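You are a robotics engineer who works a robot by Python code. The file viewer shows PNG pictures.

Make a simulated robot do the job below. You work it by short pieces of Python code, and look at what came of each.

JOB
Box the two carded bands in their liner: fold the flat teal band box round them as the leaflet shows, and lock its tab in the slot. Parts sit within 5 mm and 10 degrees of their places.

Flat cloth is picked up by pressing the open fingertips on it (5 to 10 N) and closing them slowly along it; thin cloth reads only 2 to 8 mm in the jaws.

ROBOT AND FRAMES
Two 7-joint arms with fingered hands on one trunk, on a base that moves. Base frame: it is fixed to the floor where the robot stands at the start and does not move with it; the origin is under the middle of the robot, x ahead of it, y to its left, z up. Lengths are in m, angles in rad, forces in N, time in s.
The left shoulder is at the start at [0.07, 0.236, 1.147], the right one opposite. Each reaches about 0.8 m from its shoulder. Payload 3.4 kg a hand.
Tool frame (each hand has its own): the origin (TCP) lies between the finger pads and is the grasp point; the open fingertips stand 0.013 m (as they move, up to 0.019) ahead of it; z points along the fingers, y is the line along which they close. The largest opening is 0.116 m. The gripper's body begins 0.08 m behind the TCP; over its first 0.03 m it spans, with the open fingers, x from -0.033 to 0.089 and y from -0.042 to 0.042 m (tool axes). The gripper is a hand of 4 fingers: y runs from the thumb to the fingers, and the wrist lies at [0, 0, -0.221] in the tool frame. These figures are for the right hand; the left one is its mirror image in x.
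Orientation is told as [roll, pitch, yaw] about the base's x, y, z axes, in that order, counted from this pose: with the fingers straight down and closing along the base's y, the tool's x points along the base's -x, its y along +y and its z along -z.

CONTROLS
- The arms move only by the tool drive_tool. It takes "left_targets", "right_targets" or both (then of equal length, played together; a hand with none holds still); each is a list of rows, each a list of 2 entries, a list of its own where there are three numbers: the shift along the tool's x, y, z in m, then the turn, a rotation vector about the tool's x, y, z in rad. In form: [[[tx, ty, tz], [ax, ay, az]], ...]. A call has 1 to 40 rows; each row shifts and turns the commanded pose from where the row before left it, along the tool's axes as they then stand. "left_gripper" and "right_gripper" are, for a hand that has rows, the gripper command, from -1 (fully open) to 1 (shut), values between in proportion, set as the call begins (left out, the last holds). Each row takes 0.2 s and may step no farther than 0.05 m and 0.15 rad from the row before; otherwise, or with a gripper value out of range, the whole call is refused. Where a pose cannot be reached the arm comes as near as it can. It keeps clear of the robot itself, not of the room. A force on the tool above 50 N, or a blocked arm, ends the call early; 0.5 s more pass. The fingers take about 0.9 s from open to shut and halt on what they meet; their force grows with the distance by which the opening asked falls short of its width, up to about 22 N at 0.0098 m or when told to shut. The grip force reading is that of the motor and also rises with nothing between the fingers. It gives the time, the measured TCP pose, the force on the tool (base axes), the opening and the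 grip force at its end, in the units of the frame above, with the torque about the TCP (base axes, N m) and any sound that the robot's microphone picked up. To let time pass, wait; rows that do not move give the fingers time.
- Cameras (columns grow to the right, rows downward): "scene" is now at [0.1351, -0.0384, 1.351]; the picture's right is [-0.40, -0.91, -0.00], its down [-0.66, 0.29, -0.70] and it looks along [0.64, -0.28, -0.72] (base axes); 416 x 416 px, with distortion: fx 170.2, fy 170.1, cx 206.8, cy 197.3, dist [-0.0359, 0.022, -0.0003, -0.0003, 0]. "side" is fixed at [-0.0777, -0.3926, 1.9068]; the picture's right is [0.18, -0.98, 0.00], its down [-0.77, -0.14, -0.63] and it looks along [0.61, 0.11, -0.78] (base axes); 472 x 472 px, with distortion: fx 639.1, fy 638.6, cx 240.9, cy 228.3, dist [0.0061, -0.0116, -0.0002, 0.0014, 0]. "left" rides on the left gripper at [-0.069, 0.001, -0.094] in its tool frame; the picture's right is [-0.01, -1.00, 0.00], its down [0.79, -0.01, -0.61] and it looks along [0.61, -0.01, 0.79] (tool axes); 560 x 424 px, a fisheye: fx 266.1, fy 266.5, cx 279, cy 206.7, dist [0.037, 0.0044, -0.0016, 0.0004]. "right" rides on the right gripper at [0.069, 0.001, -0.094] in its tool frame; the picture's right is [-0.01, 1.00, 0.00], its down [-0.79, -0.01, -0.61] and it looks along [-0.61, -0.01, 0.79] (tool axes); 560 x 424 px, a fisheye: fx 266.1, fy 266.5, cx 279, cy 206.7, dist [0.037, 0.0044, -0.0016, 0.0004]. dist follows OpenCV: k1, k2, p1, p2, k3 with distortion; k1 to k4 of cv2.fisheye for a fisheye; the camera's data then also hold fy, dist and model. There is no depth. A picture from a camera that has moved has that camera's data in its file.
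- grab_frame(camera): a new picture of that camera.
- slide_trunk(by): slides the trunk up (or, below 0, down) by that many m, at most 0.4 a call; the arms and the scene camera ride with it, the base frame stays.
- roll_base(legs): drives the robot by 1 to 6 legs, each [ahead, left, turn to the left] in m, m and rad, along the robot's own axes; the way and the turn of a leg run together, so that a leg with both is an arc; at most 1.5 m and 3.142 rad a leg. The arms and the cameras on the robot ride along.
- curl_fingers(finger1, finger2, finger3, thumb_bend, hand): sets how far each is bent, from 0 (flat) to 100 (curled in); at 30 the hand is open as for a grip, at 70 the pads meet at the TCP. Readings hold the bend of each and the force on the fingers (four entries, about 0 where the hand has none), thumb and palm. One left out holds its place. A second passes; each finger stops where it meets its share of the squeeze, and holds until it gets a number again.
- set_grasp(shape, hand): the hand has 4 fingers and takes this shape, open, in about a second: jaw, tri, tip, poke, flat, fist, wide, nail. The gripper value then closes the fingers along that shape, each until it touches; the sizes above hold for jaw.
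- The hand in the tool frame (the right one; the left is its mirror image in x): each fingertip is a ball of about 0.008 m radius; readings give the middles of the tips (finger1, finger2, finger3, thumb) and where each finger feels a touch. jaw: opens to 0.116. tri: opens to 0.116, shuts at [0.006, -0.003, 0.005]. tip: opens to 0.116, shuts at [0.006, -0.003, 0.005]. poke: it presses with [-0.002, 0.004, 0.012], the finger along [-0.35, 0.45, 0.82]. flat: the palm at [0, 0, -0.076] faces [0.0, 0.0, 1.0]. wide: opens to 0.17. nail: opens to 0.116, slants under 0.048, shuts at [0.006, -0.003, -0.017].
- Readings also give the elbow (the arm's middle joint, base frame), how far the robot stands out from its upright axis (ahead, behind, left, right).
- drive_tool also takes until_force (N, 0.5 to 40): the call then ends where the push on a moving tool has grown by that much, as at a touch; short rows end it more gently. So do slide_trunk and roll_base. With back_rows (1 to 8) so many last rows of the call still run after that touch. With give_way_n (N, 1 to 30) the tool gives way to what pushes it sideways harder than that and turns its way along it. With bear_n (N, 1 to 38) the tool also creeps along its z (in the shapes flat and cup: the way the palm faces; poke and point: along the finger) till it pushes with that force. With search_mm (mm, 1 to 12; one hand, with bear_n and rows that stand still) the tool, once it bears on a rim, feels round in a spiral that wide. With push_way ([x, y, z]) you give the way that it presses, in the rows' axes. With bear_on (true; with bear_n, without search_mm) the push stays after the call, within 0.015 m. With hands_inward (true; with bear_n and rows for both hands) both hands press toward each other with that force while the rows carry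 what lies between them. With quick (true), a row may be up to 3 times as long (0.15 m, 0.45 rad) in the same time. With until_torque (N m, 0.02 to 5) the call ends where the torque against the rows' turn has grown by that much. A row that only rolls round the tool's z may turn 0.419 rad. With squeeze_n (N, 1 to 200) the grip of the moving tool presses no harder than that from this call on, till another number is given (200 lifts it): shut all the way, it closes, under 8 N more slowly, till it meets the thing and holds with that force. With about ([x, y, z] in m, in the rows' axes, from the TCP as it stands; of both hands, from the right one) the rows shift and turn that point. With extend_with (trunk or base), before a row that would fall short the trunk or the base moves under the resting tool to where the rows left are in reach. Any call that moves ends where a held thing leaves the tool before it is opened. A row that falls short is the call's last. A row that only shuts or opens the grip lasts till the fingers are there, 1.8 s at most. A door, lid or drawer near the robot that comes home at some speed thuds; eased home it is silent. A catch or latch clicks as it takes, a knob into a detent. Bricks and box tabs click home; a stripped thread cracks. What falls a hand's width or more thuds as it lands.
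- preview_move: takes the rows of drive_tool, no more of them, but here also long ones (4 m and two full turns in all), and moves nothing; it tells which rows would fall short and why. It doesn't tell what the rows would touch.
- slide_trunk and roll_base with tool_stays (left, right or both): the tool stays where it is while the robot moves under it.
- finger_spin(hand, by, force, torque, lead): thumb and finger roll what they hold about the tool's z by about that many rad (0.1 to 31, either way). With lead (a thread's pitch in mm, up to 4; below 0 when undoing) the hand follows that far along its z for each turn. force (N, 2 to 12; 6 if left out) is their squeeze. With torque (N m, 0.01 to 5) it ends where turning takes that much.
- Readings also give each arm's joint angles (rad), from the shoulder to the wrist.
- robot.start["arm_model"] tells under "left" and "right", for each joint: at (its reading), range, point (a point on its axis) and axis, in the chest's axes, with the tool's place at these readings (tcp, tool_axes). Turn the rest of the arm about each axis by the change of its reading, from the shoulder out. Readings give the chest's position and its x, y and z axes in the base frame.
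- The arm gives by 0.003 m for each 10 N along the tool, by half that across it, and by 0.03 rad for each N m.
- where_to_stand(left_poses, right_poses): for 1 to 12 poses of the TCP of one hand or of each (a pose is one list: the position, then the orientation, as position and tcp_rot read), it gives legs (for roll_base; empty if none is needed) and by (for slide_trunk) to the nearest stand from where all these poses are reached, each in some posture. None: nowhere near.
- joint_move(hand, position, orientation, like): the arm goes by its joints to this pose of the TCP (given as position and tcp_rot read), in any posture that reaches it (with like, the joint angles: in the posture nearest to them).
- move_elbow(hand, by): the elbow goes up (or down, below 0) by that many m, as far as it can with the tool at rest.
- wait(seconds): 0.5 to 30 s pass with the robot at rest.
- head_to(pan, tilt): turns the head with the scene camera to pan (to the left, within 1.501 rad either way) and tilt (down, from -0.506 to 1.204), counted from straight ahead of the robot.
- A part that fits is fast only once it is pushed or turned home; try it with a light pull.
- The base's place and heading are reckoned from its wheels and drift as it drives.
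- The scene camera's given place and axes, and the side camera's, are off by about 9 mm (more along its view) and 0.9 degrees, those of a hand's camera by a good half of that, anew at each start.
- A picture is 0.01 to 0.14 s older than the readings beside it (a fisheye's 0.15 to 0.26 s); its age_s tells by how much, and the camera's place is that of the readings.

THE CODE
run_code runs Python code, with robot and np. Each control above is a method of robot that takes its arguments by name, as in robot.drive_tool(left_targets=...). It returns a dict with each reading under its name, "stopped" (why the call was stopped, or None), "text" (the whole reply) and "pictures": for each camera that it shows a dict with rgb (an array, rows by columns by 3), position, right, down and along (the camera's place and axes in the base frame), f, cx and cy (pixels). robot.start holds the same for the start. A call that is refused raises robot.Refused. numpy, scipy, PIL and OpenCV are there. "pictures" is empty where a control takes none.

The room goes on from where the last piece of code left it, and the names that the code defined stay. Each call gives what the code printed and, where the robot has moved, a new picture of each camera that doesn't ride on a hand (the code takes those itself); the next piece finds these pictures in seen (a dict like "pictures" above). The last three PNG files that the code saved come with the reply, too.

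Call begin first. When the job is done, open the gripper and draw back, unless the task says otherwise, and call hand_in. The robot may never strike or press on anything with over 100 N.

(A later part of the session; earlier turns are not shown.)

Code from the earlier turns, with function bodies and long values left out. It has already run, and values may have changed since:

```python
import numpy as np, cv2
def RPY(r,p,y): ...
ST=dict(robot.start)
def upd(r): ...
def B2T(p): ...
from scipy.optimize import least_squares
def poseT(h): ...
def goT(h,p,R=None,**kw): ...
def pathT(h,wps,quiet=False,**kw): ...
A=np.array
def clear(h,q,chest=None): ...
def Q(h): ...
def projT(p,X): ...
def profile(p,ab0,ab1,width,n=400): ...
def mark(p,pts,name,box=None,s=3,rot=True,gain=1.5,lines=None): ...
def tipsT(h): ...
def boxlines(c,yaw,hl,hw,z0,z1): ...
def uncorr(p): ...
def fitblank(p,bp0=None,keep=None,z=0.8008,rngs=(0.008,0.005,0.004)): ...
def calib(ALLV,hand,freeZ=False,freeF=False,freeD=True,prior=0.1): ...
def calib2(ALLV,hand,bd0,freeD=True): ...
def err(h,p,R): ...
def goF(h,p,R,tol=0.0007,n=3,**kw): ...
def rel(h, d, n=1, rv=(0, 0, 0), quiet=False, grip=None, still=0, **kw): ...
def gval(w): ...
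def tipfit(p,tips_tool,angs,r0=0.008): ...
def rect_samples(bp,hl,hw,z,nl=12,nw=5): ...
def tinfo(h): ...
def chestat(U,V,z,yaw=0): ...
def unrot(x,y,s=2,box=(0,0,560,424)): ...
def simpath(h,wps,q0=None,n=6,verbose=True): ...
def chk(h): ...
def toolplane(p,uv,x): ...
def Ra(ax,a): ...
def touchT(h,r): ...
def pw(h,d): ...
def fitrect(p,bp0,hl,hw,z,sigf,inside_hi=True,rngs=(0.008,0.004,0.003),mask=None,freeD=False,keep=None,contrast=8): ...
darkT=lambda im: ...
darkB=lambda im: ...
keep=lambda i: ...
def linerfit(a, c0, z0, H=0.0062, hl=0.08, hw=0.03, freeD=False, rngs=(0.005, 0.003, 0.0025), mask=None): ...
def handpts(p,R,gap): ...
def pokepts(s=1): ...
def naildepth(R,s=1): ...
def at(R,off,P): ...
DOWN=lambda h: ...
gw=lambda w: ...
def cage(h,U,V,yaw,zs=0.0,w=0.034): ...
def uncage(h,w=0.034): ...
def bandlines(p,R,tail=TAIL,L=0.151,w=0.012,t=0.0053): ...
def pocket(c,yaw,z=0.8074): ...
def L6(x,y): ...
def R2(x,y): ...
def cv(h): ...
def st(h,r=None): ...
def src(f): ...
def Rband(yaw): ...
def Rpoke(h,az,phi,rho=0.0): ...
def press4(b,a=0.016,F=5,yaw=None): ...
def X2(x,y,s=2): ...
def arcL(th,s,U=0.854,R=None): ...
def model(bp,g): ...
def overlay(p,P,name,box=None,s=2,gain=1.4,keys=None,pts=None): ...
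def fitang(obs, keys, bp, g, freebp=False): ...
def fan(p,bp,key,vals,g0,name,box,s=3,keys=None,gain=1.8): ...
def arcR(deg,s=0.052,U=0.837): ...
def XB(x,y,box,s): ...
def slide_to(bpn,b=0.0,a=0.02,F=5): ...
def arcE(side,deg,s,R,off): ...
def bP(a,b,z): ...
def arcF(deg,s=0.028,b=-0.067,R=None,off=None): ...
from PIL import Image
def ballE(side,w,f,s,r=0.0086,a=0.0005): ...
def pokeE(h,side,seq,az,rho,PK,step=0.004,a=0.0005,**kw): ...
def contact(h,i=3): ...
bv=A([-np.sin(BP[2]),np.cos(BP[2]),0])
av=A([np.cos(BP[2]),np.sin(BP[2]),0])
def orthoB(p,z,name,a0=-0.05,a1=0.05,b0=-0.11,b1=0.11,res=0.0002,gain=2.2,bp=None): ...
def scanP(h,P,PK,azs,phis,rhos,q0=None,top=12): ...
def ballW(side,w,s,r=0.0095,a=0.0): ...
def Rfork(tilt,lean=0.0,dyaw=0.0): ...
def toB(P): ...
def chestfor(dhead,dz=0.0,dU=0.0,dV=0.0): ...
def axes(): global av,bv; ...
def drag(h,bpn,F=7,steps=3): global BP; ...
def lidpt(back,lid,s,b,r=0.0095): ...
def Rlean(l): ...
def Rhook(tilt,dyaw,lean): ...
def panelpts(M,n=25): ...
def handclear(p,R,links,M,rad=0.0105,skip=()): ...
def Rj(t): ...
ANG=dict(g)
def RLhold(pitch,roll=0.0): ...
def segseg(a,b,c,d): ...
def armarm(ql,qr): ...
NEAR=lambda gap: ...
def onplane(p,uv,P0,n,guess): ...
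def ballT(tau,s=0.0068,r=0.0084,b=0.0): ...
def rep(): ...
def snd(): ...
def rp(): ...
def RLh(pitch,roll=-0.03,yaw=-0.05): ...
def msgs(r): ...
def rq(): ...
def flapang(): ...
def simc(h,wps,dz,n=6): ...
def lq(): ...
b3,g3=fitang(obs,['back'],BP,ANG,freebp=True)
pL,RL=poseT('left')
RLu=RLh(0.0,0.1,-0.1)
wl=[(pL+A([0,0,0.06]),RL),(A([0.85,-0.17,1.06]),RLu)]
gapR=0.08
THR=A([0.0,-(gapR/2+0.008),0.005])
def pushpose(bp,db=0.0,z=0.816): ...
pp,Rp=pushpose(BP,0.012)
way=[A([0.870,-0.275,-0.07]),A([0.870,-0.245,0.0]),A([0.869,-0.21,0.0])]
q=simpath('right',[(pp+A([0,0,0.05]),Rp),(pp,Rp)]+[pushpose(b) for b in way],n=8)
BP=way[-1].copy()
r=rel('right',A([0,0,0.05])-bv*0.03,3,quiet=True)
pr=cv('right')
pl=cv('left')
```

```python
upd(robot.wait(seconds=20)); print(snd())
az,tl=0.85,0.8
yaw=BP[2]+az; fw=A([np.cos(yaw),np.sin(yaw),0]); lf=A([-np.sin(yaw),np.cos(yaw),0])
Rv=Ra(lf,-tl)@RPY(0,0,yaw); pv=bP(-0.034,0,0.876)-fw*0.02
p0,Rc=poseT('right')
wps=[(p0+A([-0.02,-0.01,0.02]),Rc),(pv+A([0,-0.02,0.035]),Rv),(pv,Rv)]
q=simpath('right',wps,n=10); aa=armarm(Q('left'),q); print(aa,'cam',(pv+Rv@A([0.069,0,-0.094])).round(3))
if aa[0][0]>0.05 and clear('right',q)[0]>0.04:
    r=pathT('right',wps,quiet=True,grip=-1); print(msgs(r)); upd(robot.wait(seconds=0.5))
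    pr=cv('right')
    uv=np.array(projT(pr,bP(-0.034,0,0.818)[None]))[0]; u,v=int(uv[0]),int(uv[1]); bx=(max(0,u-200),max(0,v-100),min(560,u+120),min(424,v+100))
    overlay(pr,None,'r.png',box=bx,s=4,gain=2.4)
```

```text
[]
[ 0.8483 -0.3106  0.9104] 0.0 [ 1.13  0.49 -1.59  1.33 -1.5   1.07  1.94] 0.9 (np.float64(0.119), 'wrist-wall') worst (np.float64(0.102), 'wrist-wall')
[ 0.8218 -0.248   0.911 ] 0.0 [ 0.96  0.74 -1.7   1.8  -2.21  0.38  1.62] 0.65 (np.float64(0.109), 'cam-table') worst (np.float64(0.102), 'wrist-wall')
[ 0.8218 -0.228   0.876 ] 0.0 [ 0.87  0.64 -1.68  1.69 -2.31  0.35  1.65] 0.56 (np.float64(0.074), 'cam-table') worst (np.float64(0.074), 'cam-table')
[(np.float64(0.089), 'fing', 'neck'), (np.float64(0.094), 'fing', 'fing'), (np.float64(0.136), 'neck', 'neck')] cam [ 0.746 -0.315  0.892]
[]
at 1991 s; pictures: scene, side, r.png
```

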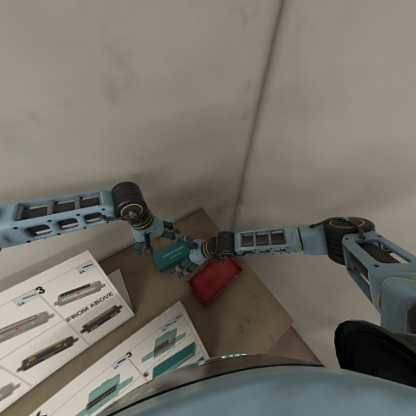

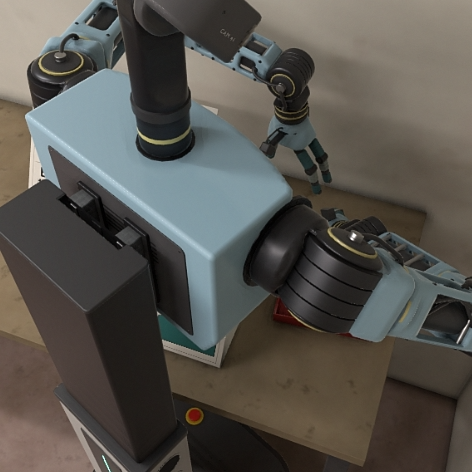

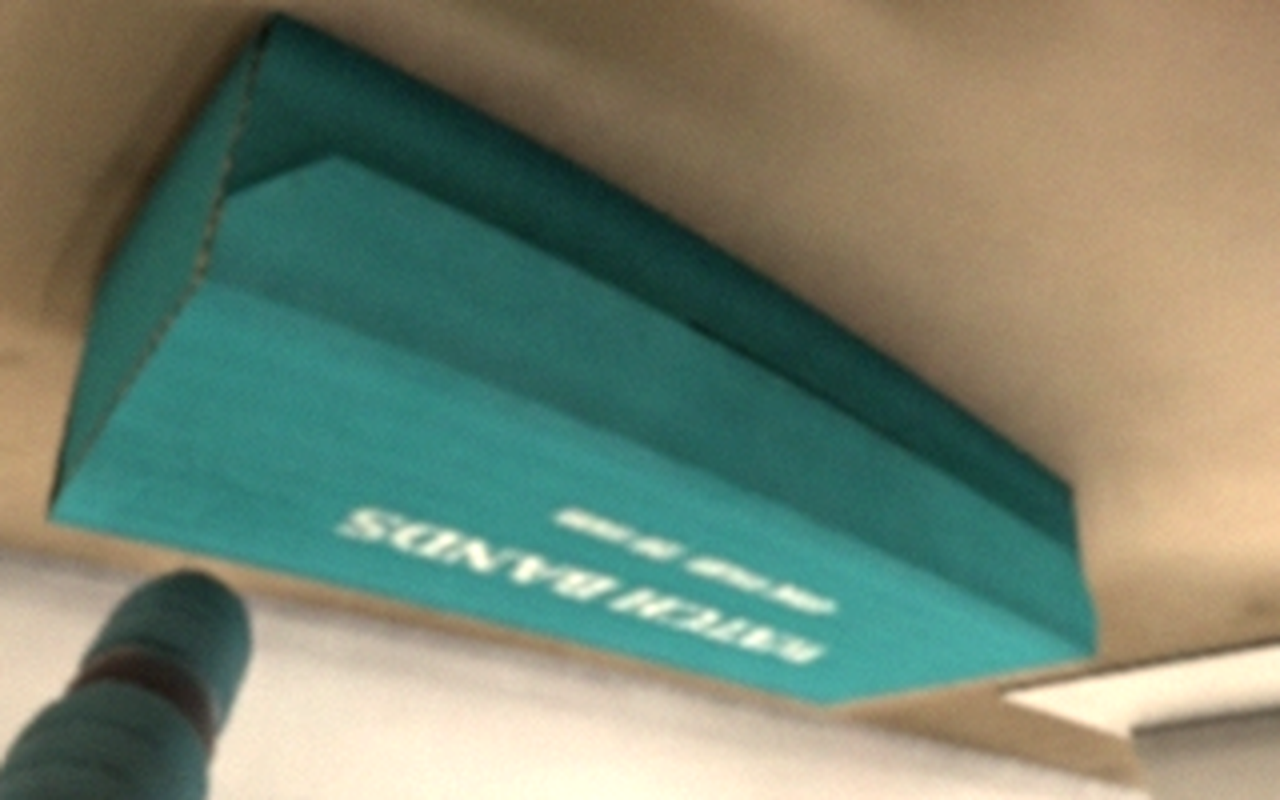

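```python
def fitflap(pic,pts,bp,g0):
    def un(x):
        gg=dict(g0); gg.update(flap=x[0],lid=x[1],back=x[2]); return bp+x[3:6]*A([0.001,0.001,0.01]),gg
    def P3(M):
        f=M['flap']; ub=(f[3]-f[0])/np.linalg.norm(f[3]-f[0]); mid0=(f[0]+f[3])/2; mid1=(f[1]+f[2])/2
        return {'cham':mid1-ub*0.071,'cham0':mid0+(mid1-mid0)*(7/17)-ub*0.082,'lfr':M['lid'][1],'lbr':M['lid'][0],'lfl':M['lid'][2],'lbl':M['lid'][3],'ffr':M['front'][0],'ffl':M['front'][3]}
    def f(x):
        b,gg=un(x); D=P3(model(b,gg))
        return np.concatenate([np.ravel(projT(pic,D[k][None]))-A(uv) for k,uv in pts.items()]+[[0.3*(x[2]-90)]])
    s=least_squares(f,A([80,90,90,0,0,0.0])); b,gg=un(s.x); print(s.x.round(1),b.round(4),s.fun.round(1)); return b,gg
pts={k:XB(*v,bx,4) for k,v in dict(cham=(335,155),cham0=(228,195),lfr=(207,283),lbr=(50,520),ffr=(275,12),ffl=(1072,485),lfl=(1098,652),lbl=(822,707)).items()}
b4,g4=fitflap(pr,pts,BP,ANG)
overlay(pr,model(b4,g4),'r.png',box=bx,s=4,gain=2.4,keys=['flap','slot','front','lid'])
print(toB(B2T(A(pr['position']))[None]) if 'position' in pr else pr.keys())
```

```text
[85.9 89.4 91.7 -0.8  1.9 -1.2] [ 0.8682 -0.2111 -0.0115] [ 3.4  1.6 -1.9  2.2 -1.3 -3.4 -1.1 -0.1  0.2  0.3  0.8  1.4 -0.8 -0.2  0.9 -0.1  0.5]
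[[-0.1199 -0.0972  0.8899]]
at 1991 s; pictures: r.png
```

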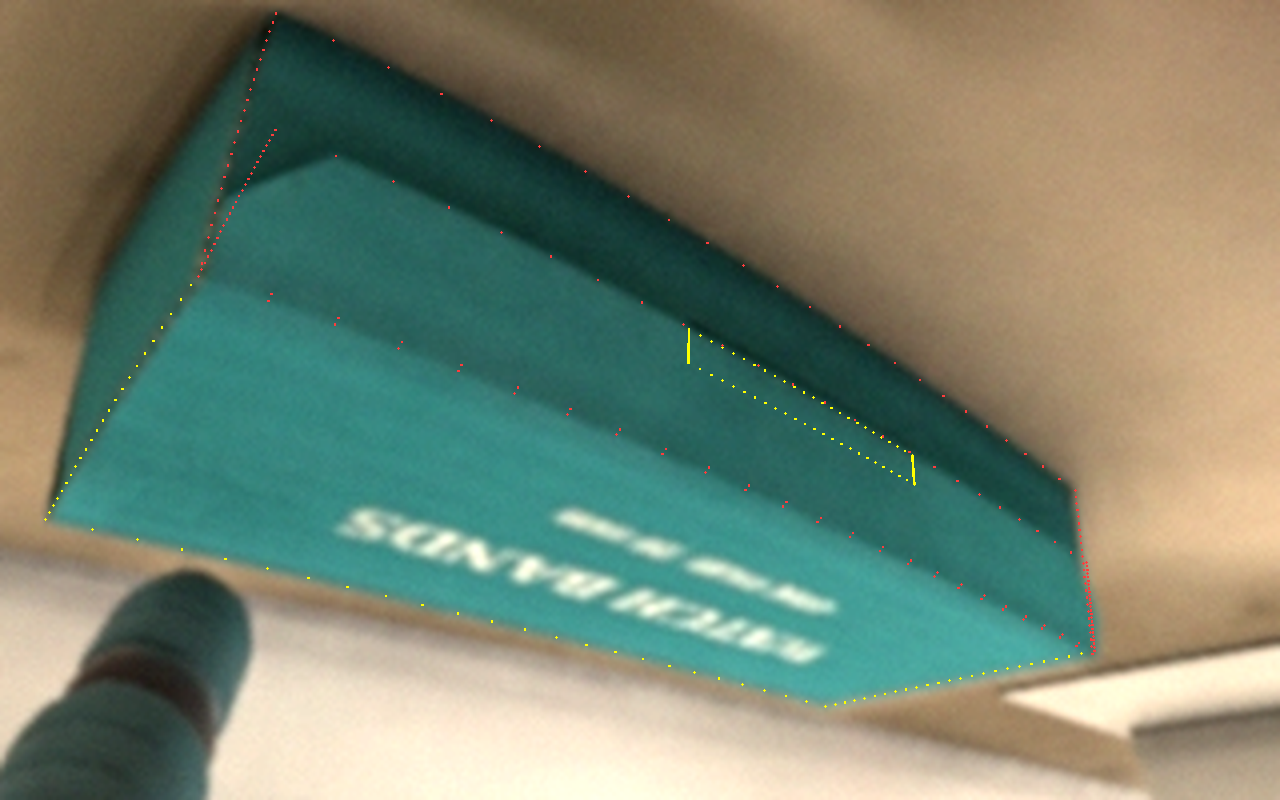

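```python
BP=b4.copy(); axes()
az,tl=0.75,0.85
yaw=BP[2]+az; fw=A([np.cos(yaw),np.sin(yaw),0]); lf=A([-np.sin(yaw),np.cos(yaw),0])
Rv=Ra(lf,-tl)@RPY(0,0,yaw); pv=bP(-0.034,0,0.874)-fw*0.015
q=simpath('right',[(pv,Rv)]); print(armarm(Q('left'),q))
r=goT('right',pv,Rv,quiet=True); print(msgs(r)); upd(robot.wait(seconds=0.5))
pr=cv('right'); uv=np.array(projT(pr,bP(-0.034,0,0.818)[None]))[0]; u,v=int(uv[0]),int(uv[1]); bx=(max(0,u-110),max(0,v-70),min(560,u+110),min(424,v+70))
overlay(pr,None,'r.png',box=bx,s=5,gain=2.8)
Re=Ra(av,0.9)@Rj(0.0); pe=bP(-0.036,-0.055,0.872)
print('cam',toB((pe+Re@A([0.069,0,-0.094]))[None]).round(3),'tips',toB(A([pe+Re@A([sx*0.019,sy*0.066,0.005]) for sx in (1,-1) for sy in (1,-1)])).round(3).tolist())
q=simpath('right',[(pv+A([0,0,0.015]),Rv),(pe+A([0,0,0.015]),Re),(pe,Re)])
if clear('right',q)[0]>0.04:
    r=pathT('right',[(pv+A([0,0,0.015]),Rv),(pe+A([0,0,0.015]),Re),(pe,Re)],quiet=True); print(msgs(r)); upd(robot.wait(seconds=0.5))
    pr2=cv('right'); uv=np.array(projT(pr2,bP(-0.01,-0.082,0.818)[None]))[0]; u,v=int(uv[0]),int(uv[1]); bx2=(max(0,u-125),max(0,v-60),min(560,u+100),min(424,v+110))
    overlay(pr2,None,'r2.png',box=bx2,s=5,gain=2.6)
```

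```text
[ 0.8231 -0.2208  0.874 ] 0.0 [ 0.68  0.64 -1.51  1.72 -2.6   0.4   1.85] 0.26 (np.float64(0.066), 'cam-table') worst (np.float64(0.066), 'cam-table')
[(np.float64(0.088), 'fing', 'neck'), (np.float64(0.093), 'fing', 'fing'), (np.float64(0.137), 'neck', 'neck')]
[]
cam [[-0.036 -0.172  0.876]] tips [[-0.102, -0.063, 0.854], [0.03, -0.063, 0.854], [-0.102, -0.039, 0.884], [0.03, -0.039, 0.884]]
[ 0.8231 -0.2208  0.889 ] 0.0 [ 0.69  0.66 -1.5   1.77 -2.59  0.43  1.85] 0.28 (np.float64(0.081), 'cam-table') worst (np.float64(0.066), 'cam-table')
[ 0.8315 -0.2656  0.887 ] 0.0 [ 0.84  0.45 -1.35  1.08 -1.11  1.08 -0.13] 0.85 (np.float64(0.072), 'cam-table') worst (np.float64(0.066), 'cam-table')
[ 0.8315 -0.2656  0.872 ] 0.0 [ 0.82  0.41 -1.34  1.01 -1.11  1.08 -0.18] 0.81 (np.float64(0.057), 'cam-table') worst (np.float64(0.057), 'cam-table')
[]
at 1996 s; pictures: scene, side, r.png, r2.png
```

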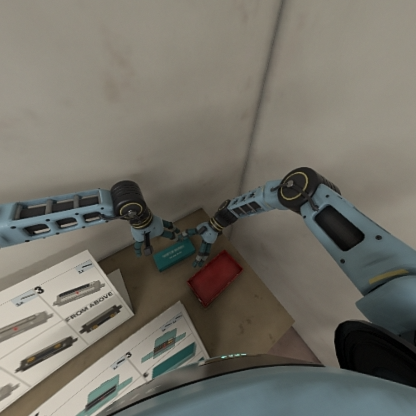

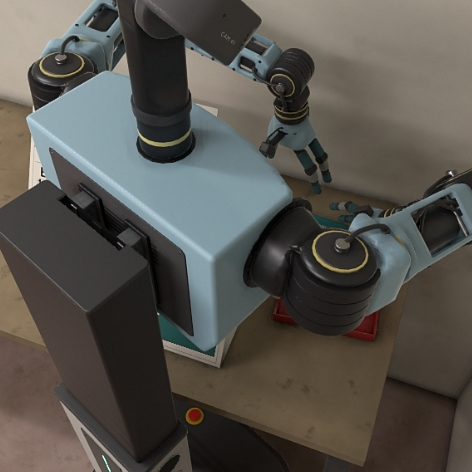

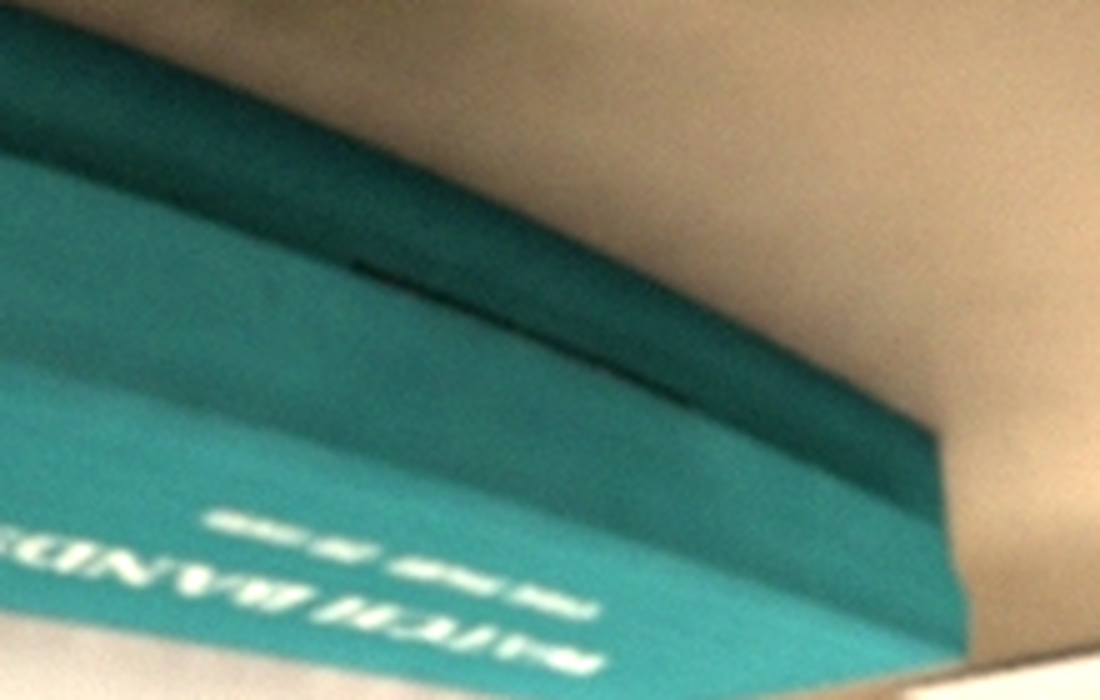

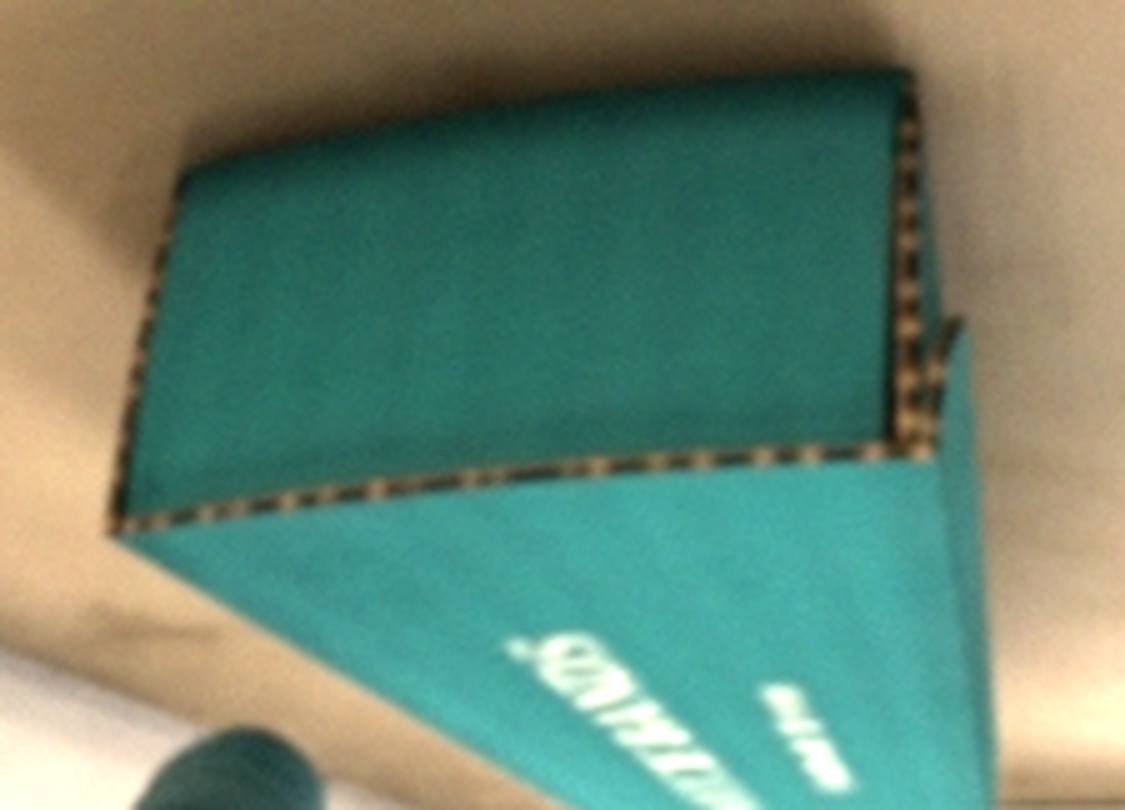

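```python
for i in range(2): upd(robot.wait(seconds=30)); print(snd())
pr3=cv('right')
def edgeprof(p,y0,y1,x0,x1):
    im=p['rgb'].astype(float); s=(im[y0:y1,x0:x1,1]-im[y0:y1,x0:x1,0]).mean(0); hi,lo=s[:3].mean(),s[-3:].mean(); return x0+np.clip((s-lo)/(hi-lo),0,1.0).sum()
x=bx2[0]+965//5; y=bx2[1]+350//5
print('flap edge px',[round(edgeprof(p,y,y+20,x-4,x+9),2) for p in (pr2,pr3)])
bz=(bx2[0]+150,bx2[1],bx2[0]+215,bx2[1]+110)
overlay(pr2,None,'a.png',box=bz,s=8,gain=2.6); overlay(pr3,None,'b.png',box=bz,s=8,gain=2.6)
I=Image.new('RGB',(65*16,110*8)); I.paste(Image.open('a.png'),(0,0)); I.paste(Image.open('b.png'),(65*8,0)); I.save('cmp.png')
```

```text
[]
[]
flap edge px [np.float64(272.7), np.float64(272.69)]
at 2057 s; pictures: scene, side, a.png, b.png, cmp.png
```

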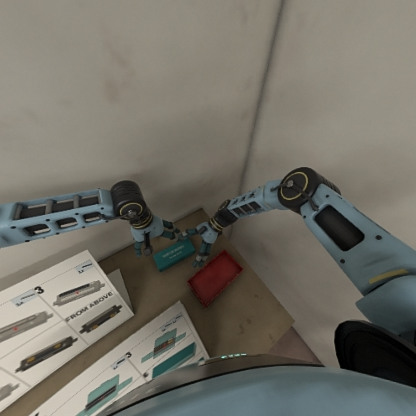

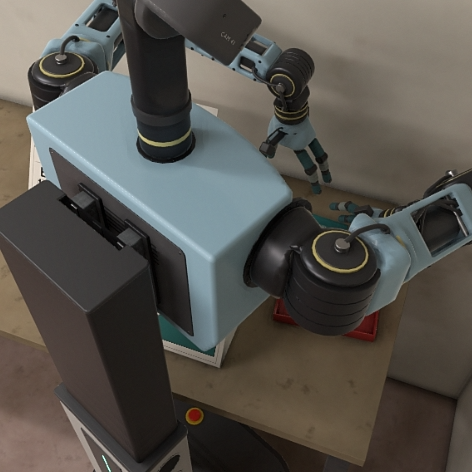

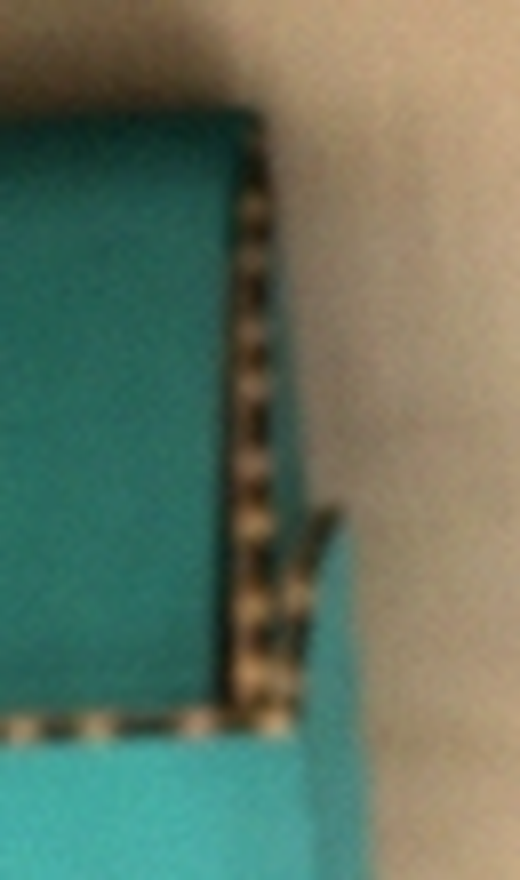

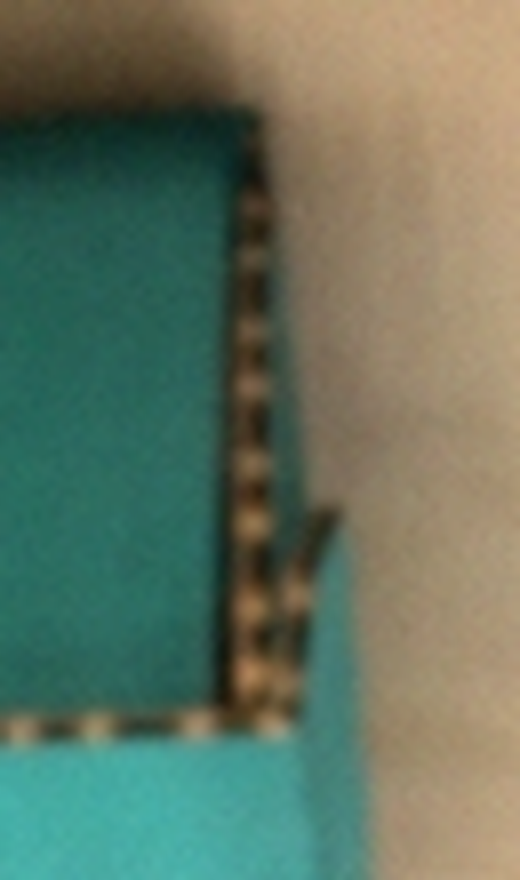

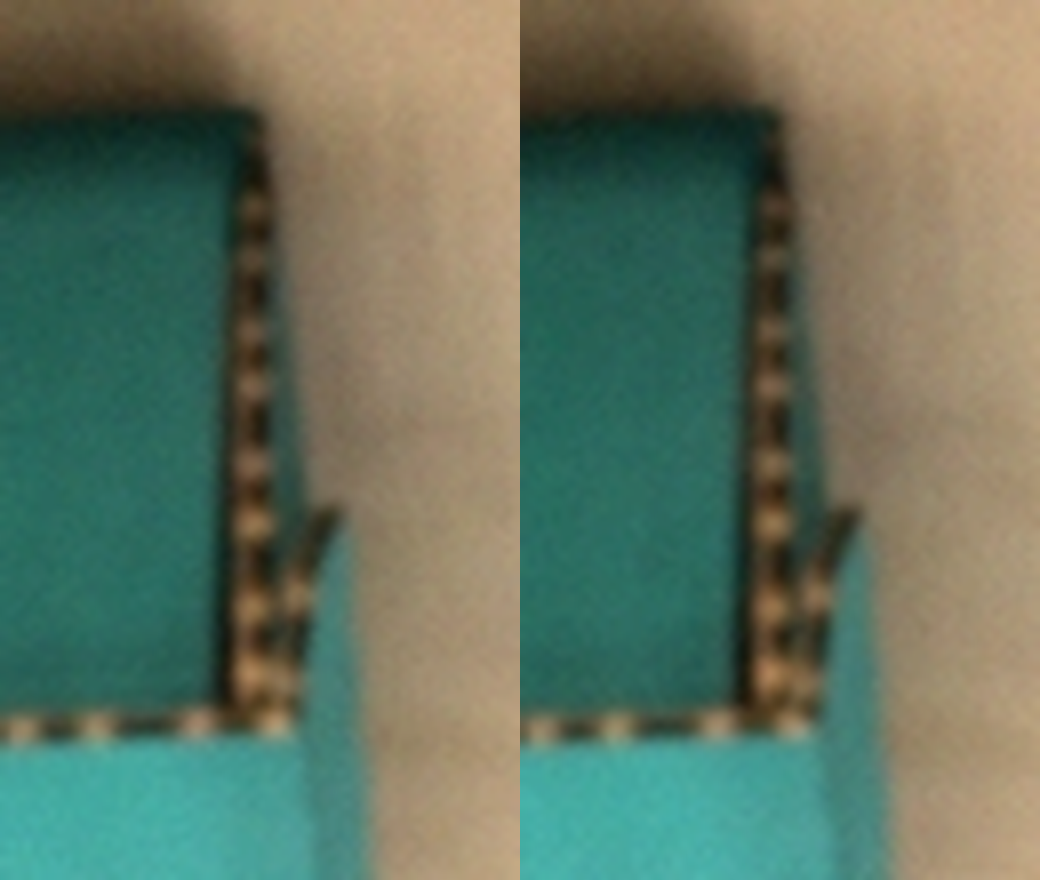

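```python
p0,Rc=poseT('right')
wps=[(p0+A([0,-0.01,0.04]),Rc),(A([0.80,-0.40,1.0]),Ra(av,0.2)@Rj(0.0))]
q=simpath('right',wps,n=10); print(armarm(Q('left'),q))
r=pathT('right',wps,quiet=True,grip=-1,squeeze_n=200); print(msgs(r))
r=upd(robot.slide_trunk(by=0.09)); print(msgs(r))
upd(robot.wait(seconds=1))
print(poseT('left')[0],poseT('right')[0],ST['left_finger_gap'],ST['right_finger_gap'],clear('left',Q('left')),clear('right',Q('right')),snd())
pl=cv('left'); overlay(pl,None,'l.png',s=2,gain=1.6)
pr=cv('right'); overlay(pr,None,'r.png',s=2,gain=1.6)
```

```text
[ 0.8303 -0.2767  0.9151] 0.0126 [ 1.52  0.29 -2.55  1.21 -2.84 -0.82  2.39] 0.02 (np.float64(0.096), 'cam-table') worst (np.float64(0.063), 'cam-table')
[ 0.8 -0.4  1. ] 0.0 [ 1.66  0.77 -2.    1.74 -1.38  1.09  0.54] 0.56 (np.float64(0.109), 'upper-rwall') worst (np.float64(0.063), 'cam-table')
[(np.float64(0.176), 'fing', 'fing'), (np.float64(0.18), 'neck', 'neck'), (np.float64(0.185), 'wrist', 'wrist')]
['right hand out of reach, approached as far as the arm can: row 3 (row 3: joint 3, 5 at its end (1 is at the shoulder); short by 0.027 m and 0.122 rad)']
[]
[ 0.8476 -0.1714  1.0988] [ 0.829  -0.2746  1.0034] 0.116 0.1155 (np.float64(0.101), 'wrist-wall') (np.float64(0.134), 'wrist-wall') []
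at 2061 s; pictures: scene, side, l.png, r.png
```

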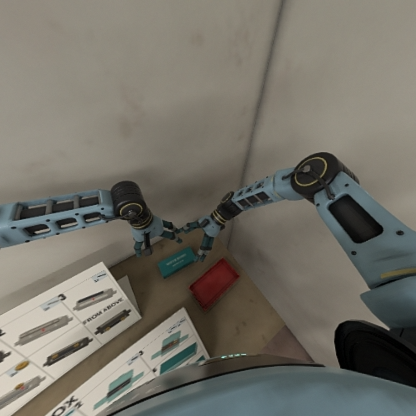

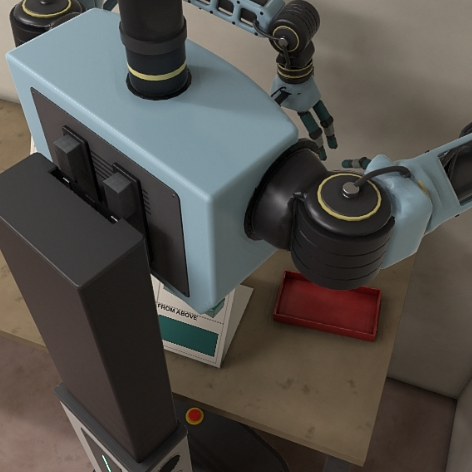

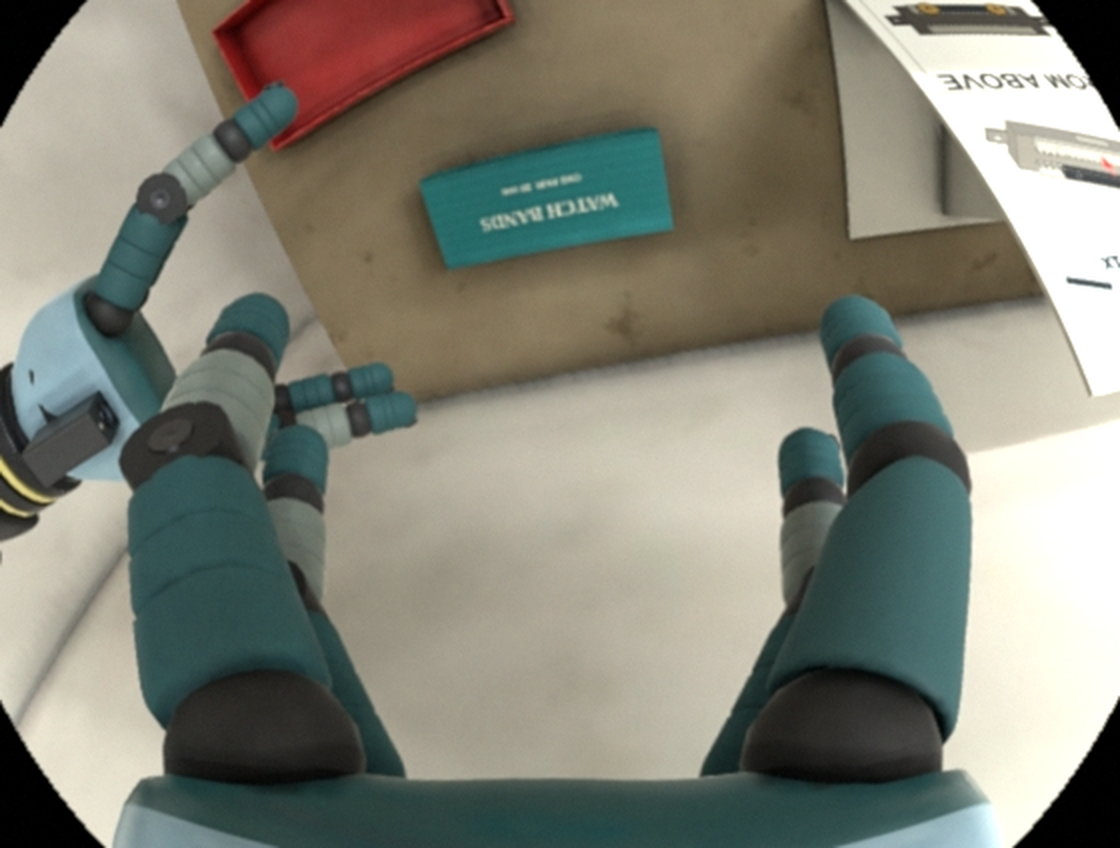

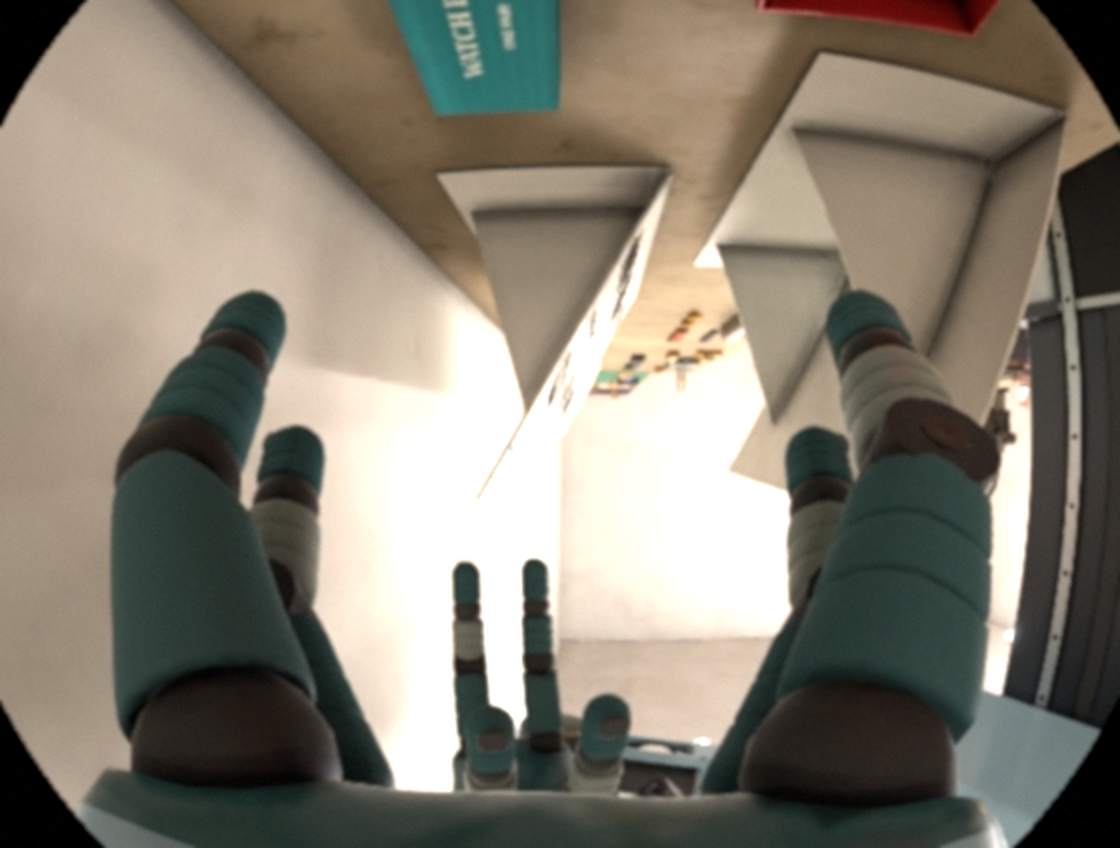

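```python
print(Q('right'))
p,R=poseT('right'); d=A([-0.02,-0.06,0.03])
rows=[[(R.T@d/3).tolist(),[0,0,0]]]*3
t=robot.preview_move(right_targets=rows)['text']; print(t)
q=simpath('right',[(p+d,R)])
if 'every row is in reach' in t and clear('right',q)[0]>0.06:
    r=rel('right',d,3,quiet=True,until_force=5); print(msgs(r))
upd(robot.wait(seconds=1)); print(poseT('right')[0],tipsT('right')[:,2].round(3),tipsT('left')[:,2].round(3),clear('right',Q('right')),ST['right_mean force'],ST['left_mean force'],snd())
pl=cv('left'); overlay(pl,None,'l.png',s=2,gain=1.6)
```

```text
[ 1.536  0.286 -2.555  1.225 -2.871 -0.817  2.414]
right hand would fall short: row 1, 2, 3 (row 1: joint 3, 5 at its end (1 is at the shoulder); short by 0.014 m and 0.017 rad; another posture of the arm reaches the last pose; with extend_with the robot looks for a place from which the rows are in reach)
right fingertips at the last pose, as now bent (base frame): [[0.669, -0.472, 1.015], [0.674, -0.449, 1.045], [0.803, -0.476, 1.046], [0.798, -0.499, 1.016]]
[ 0.809  -0.3346  1.0335] 0.0386 [ 1.54  0.46 -2.55  1.26 -2.84 -0.91  2.3 ] 0.02 (np.float64(0.157), 'wrist-wall') worst (np.float64(0.141), 'wrist-wall')
[ 0.8307 -0.2756  1.0039] [0.986 1.015 1.016 0.987] [1.101 1.1   1.088 1.087] (np.float64(0.134), 'wrist-wall') [-0.14, -0.25, 0.05] [0.09, 0.09, -0.03] []
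at 2063 s; pictures: scene, side, l.png
```

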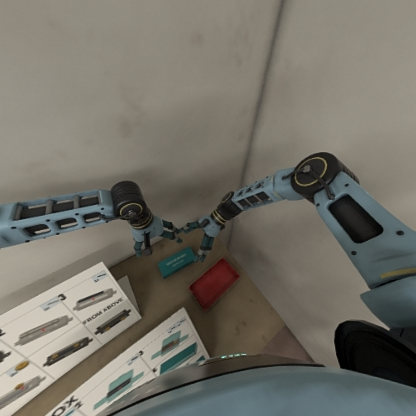

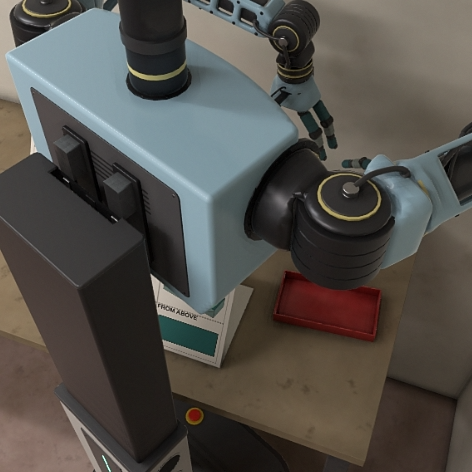

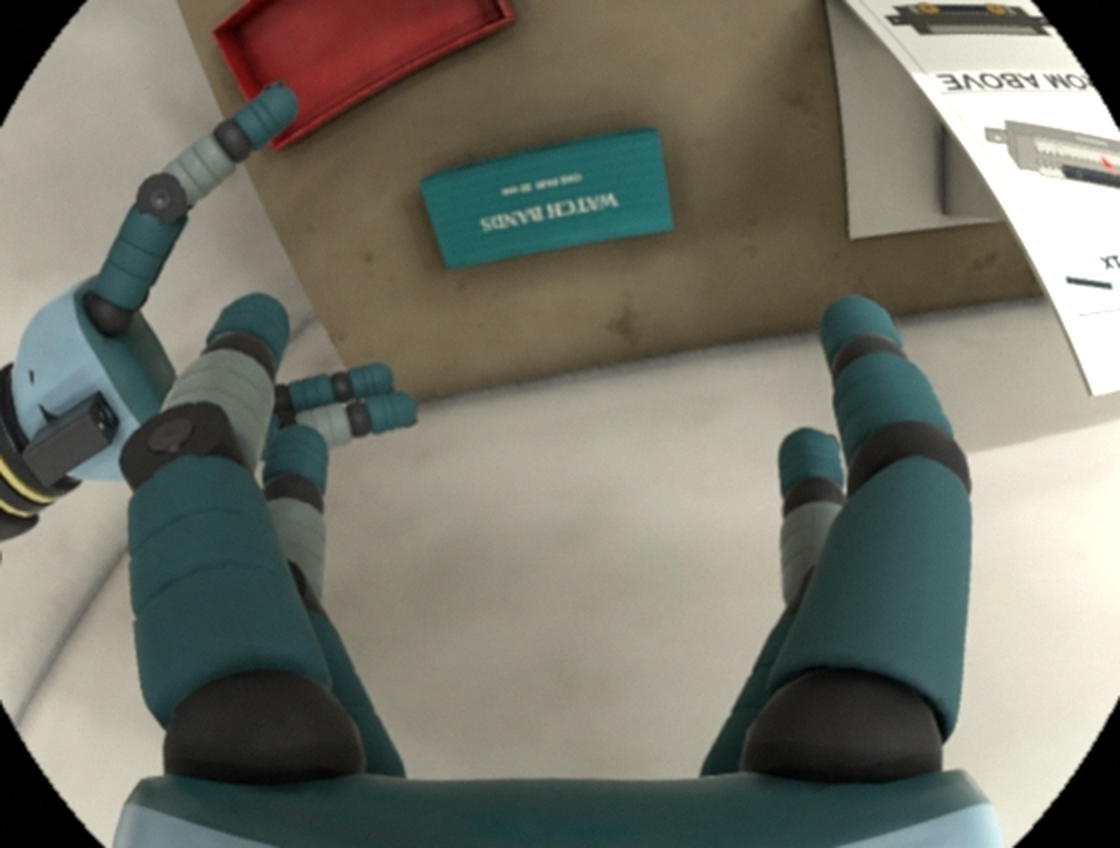

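Request:
hand_in()

```text
Handed in.
```

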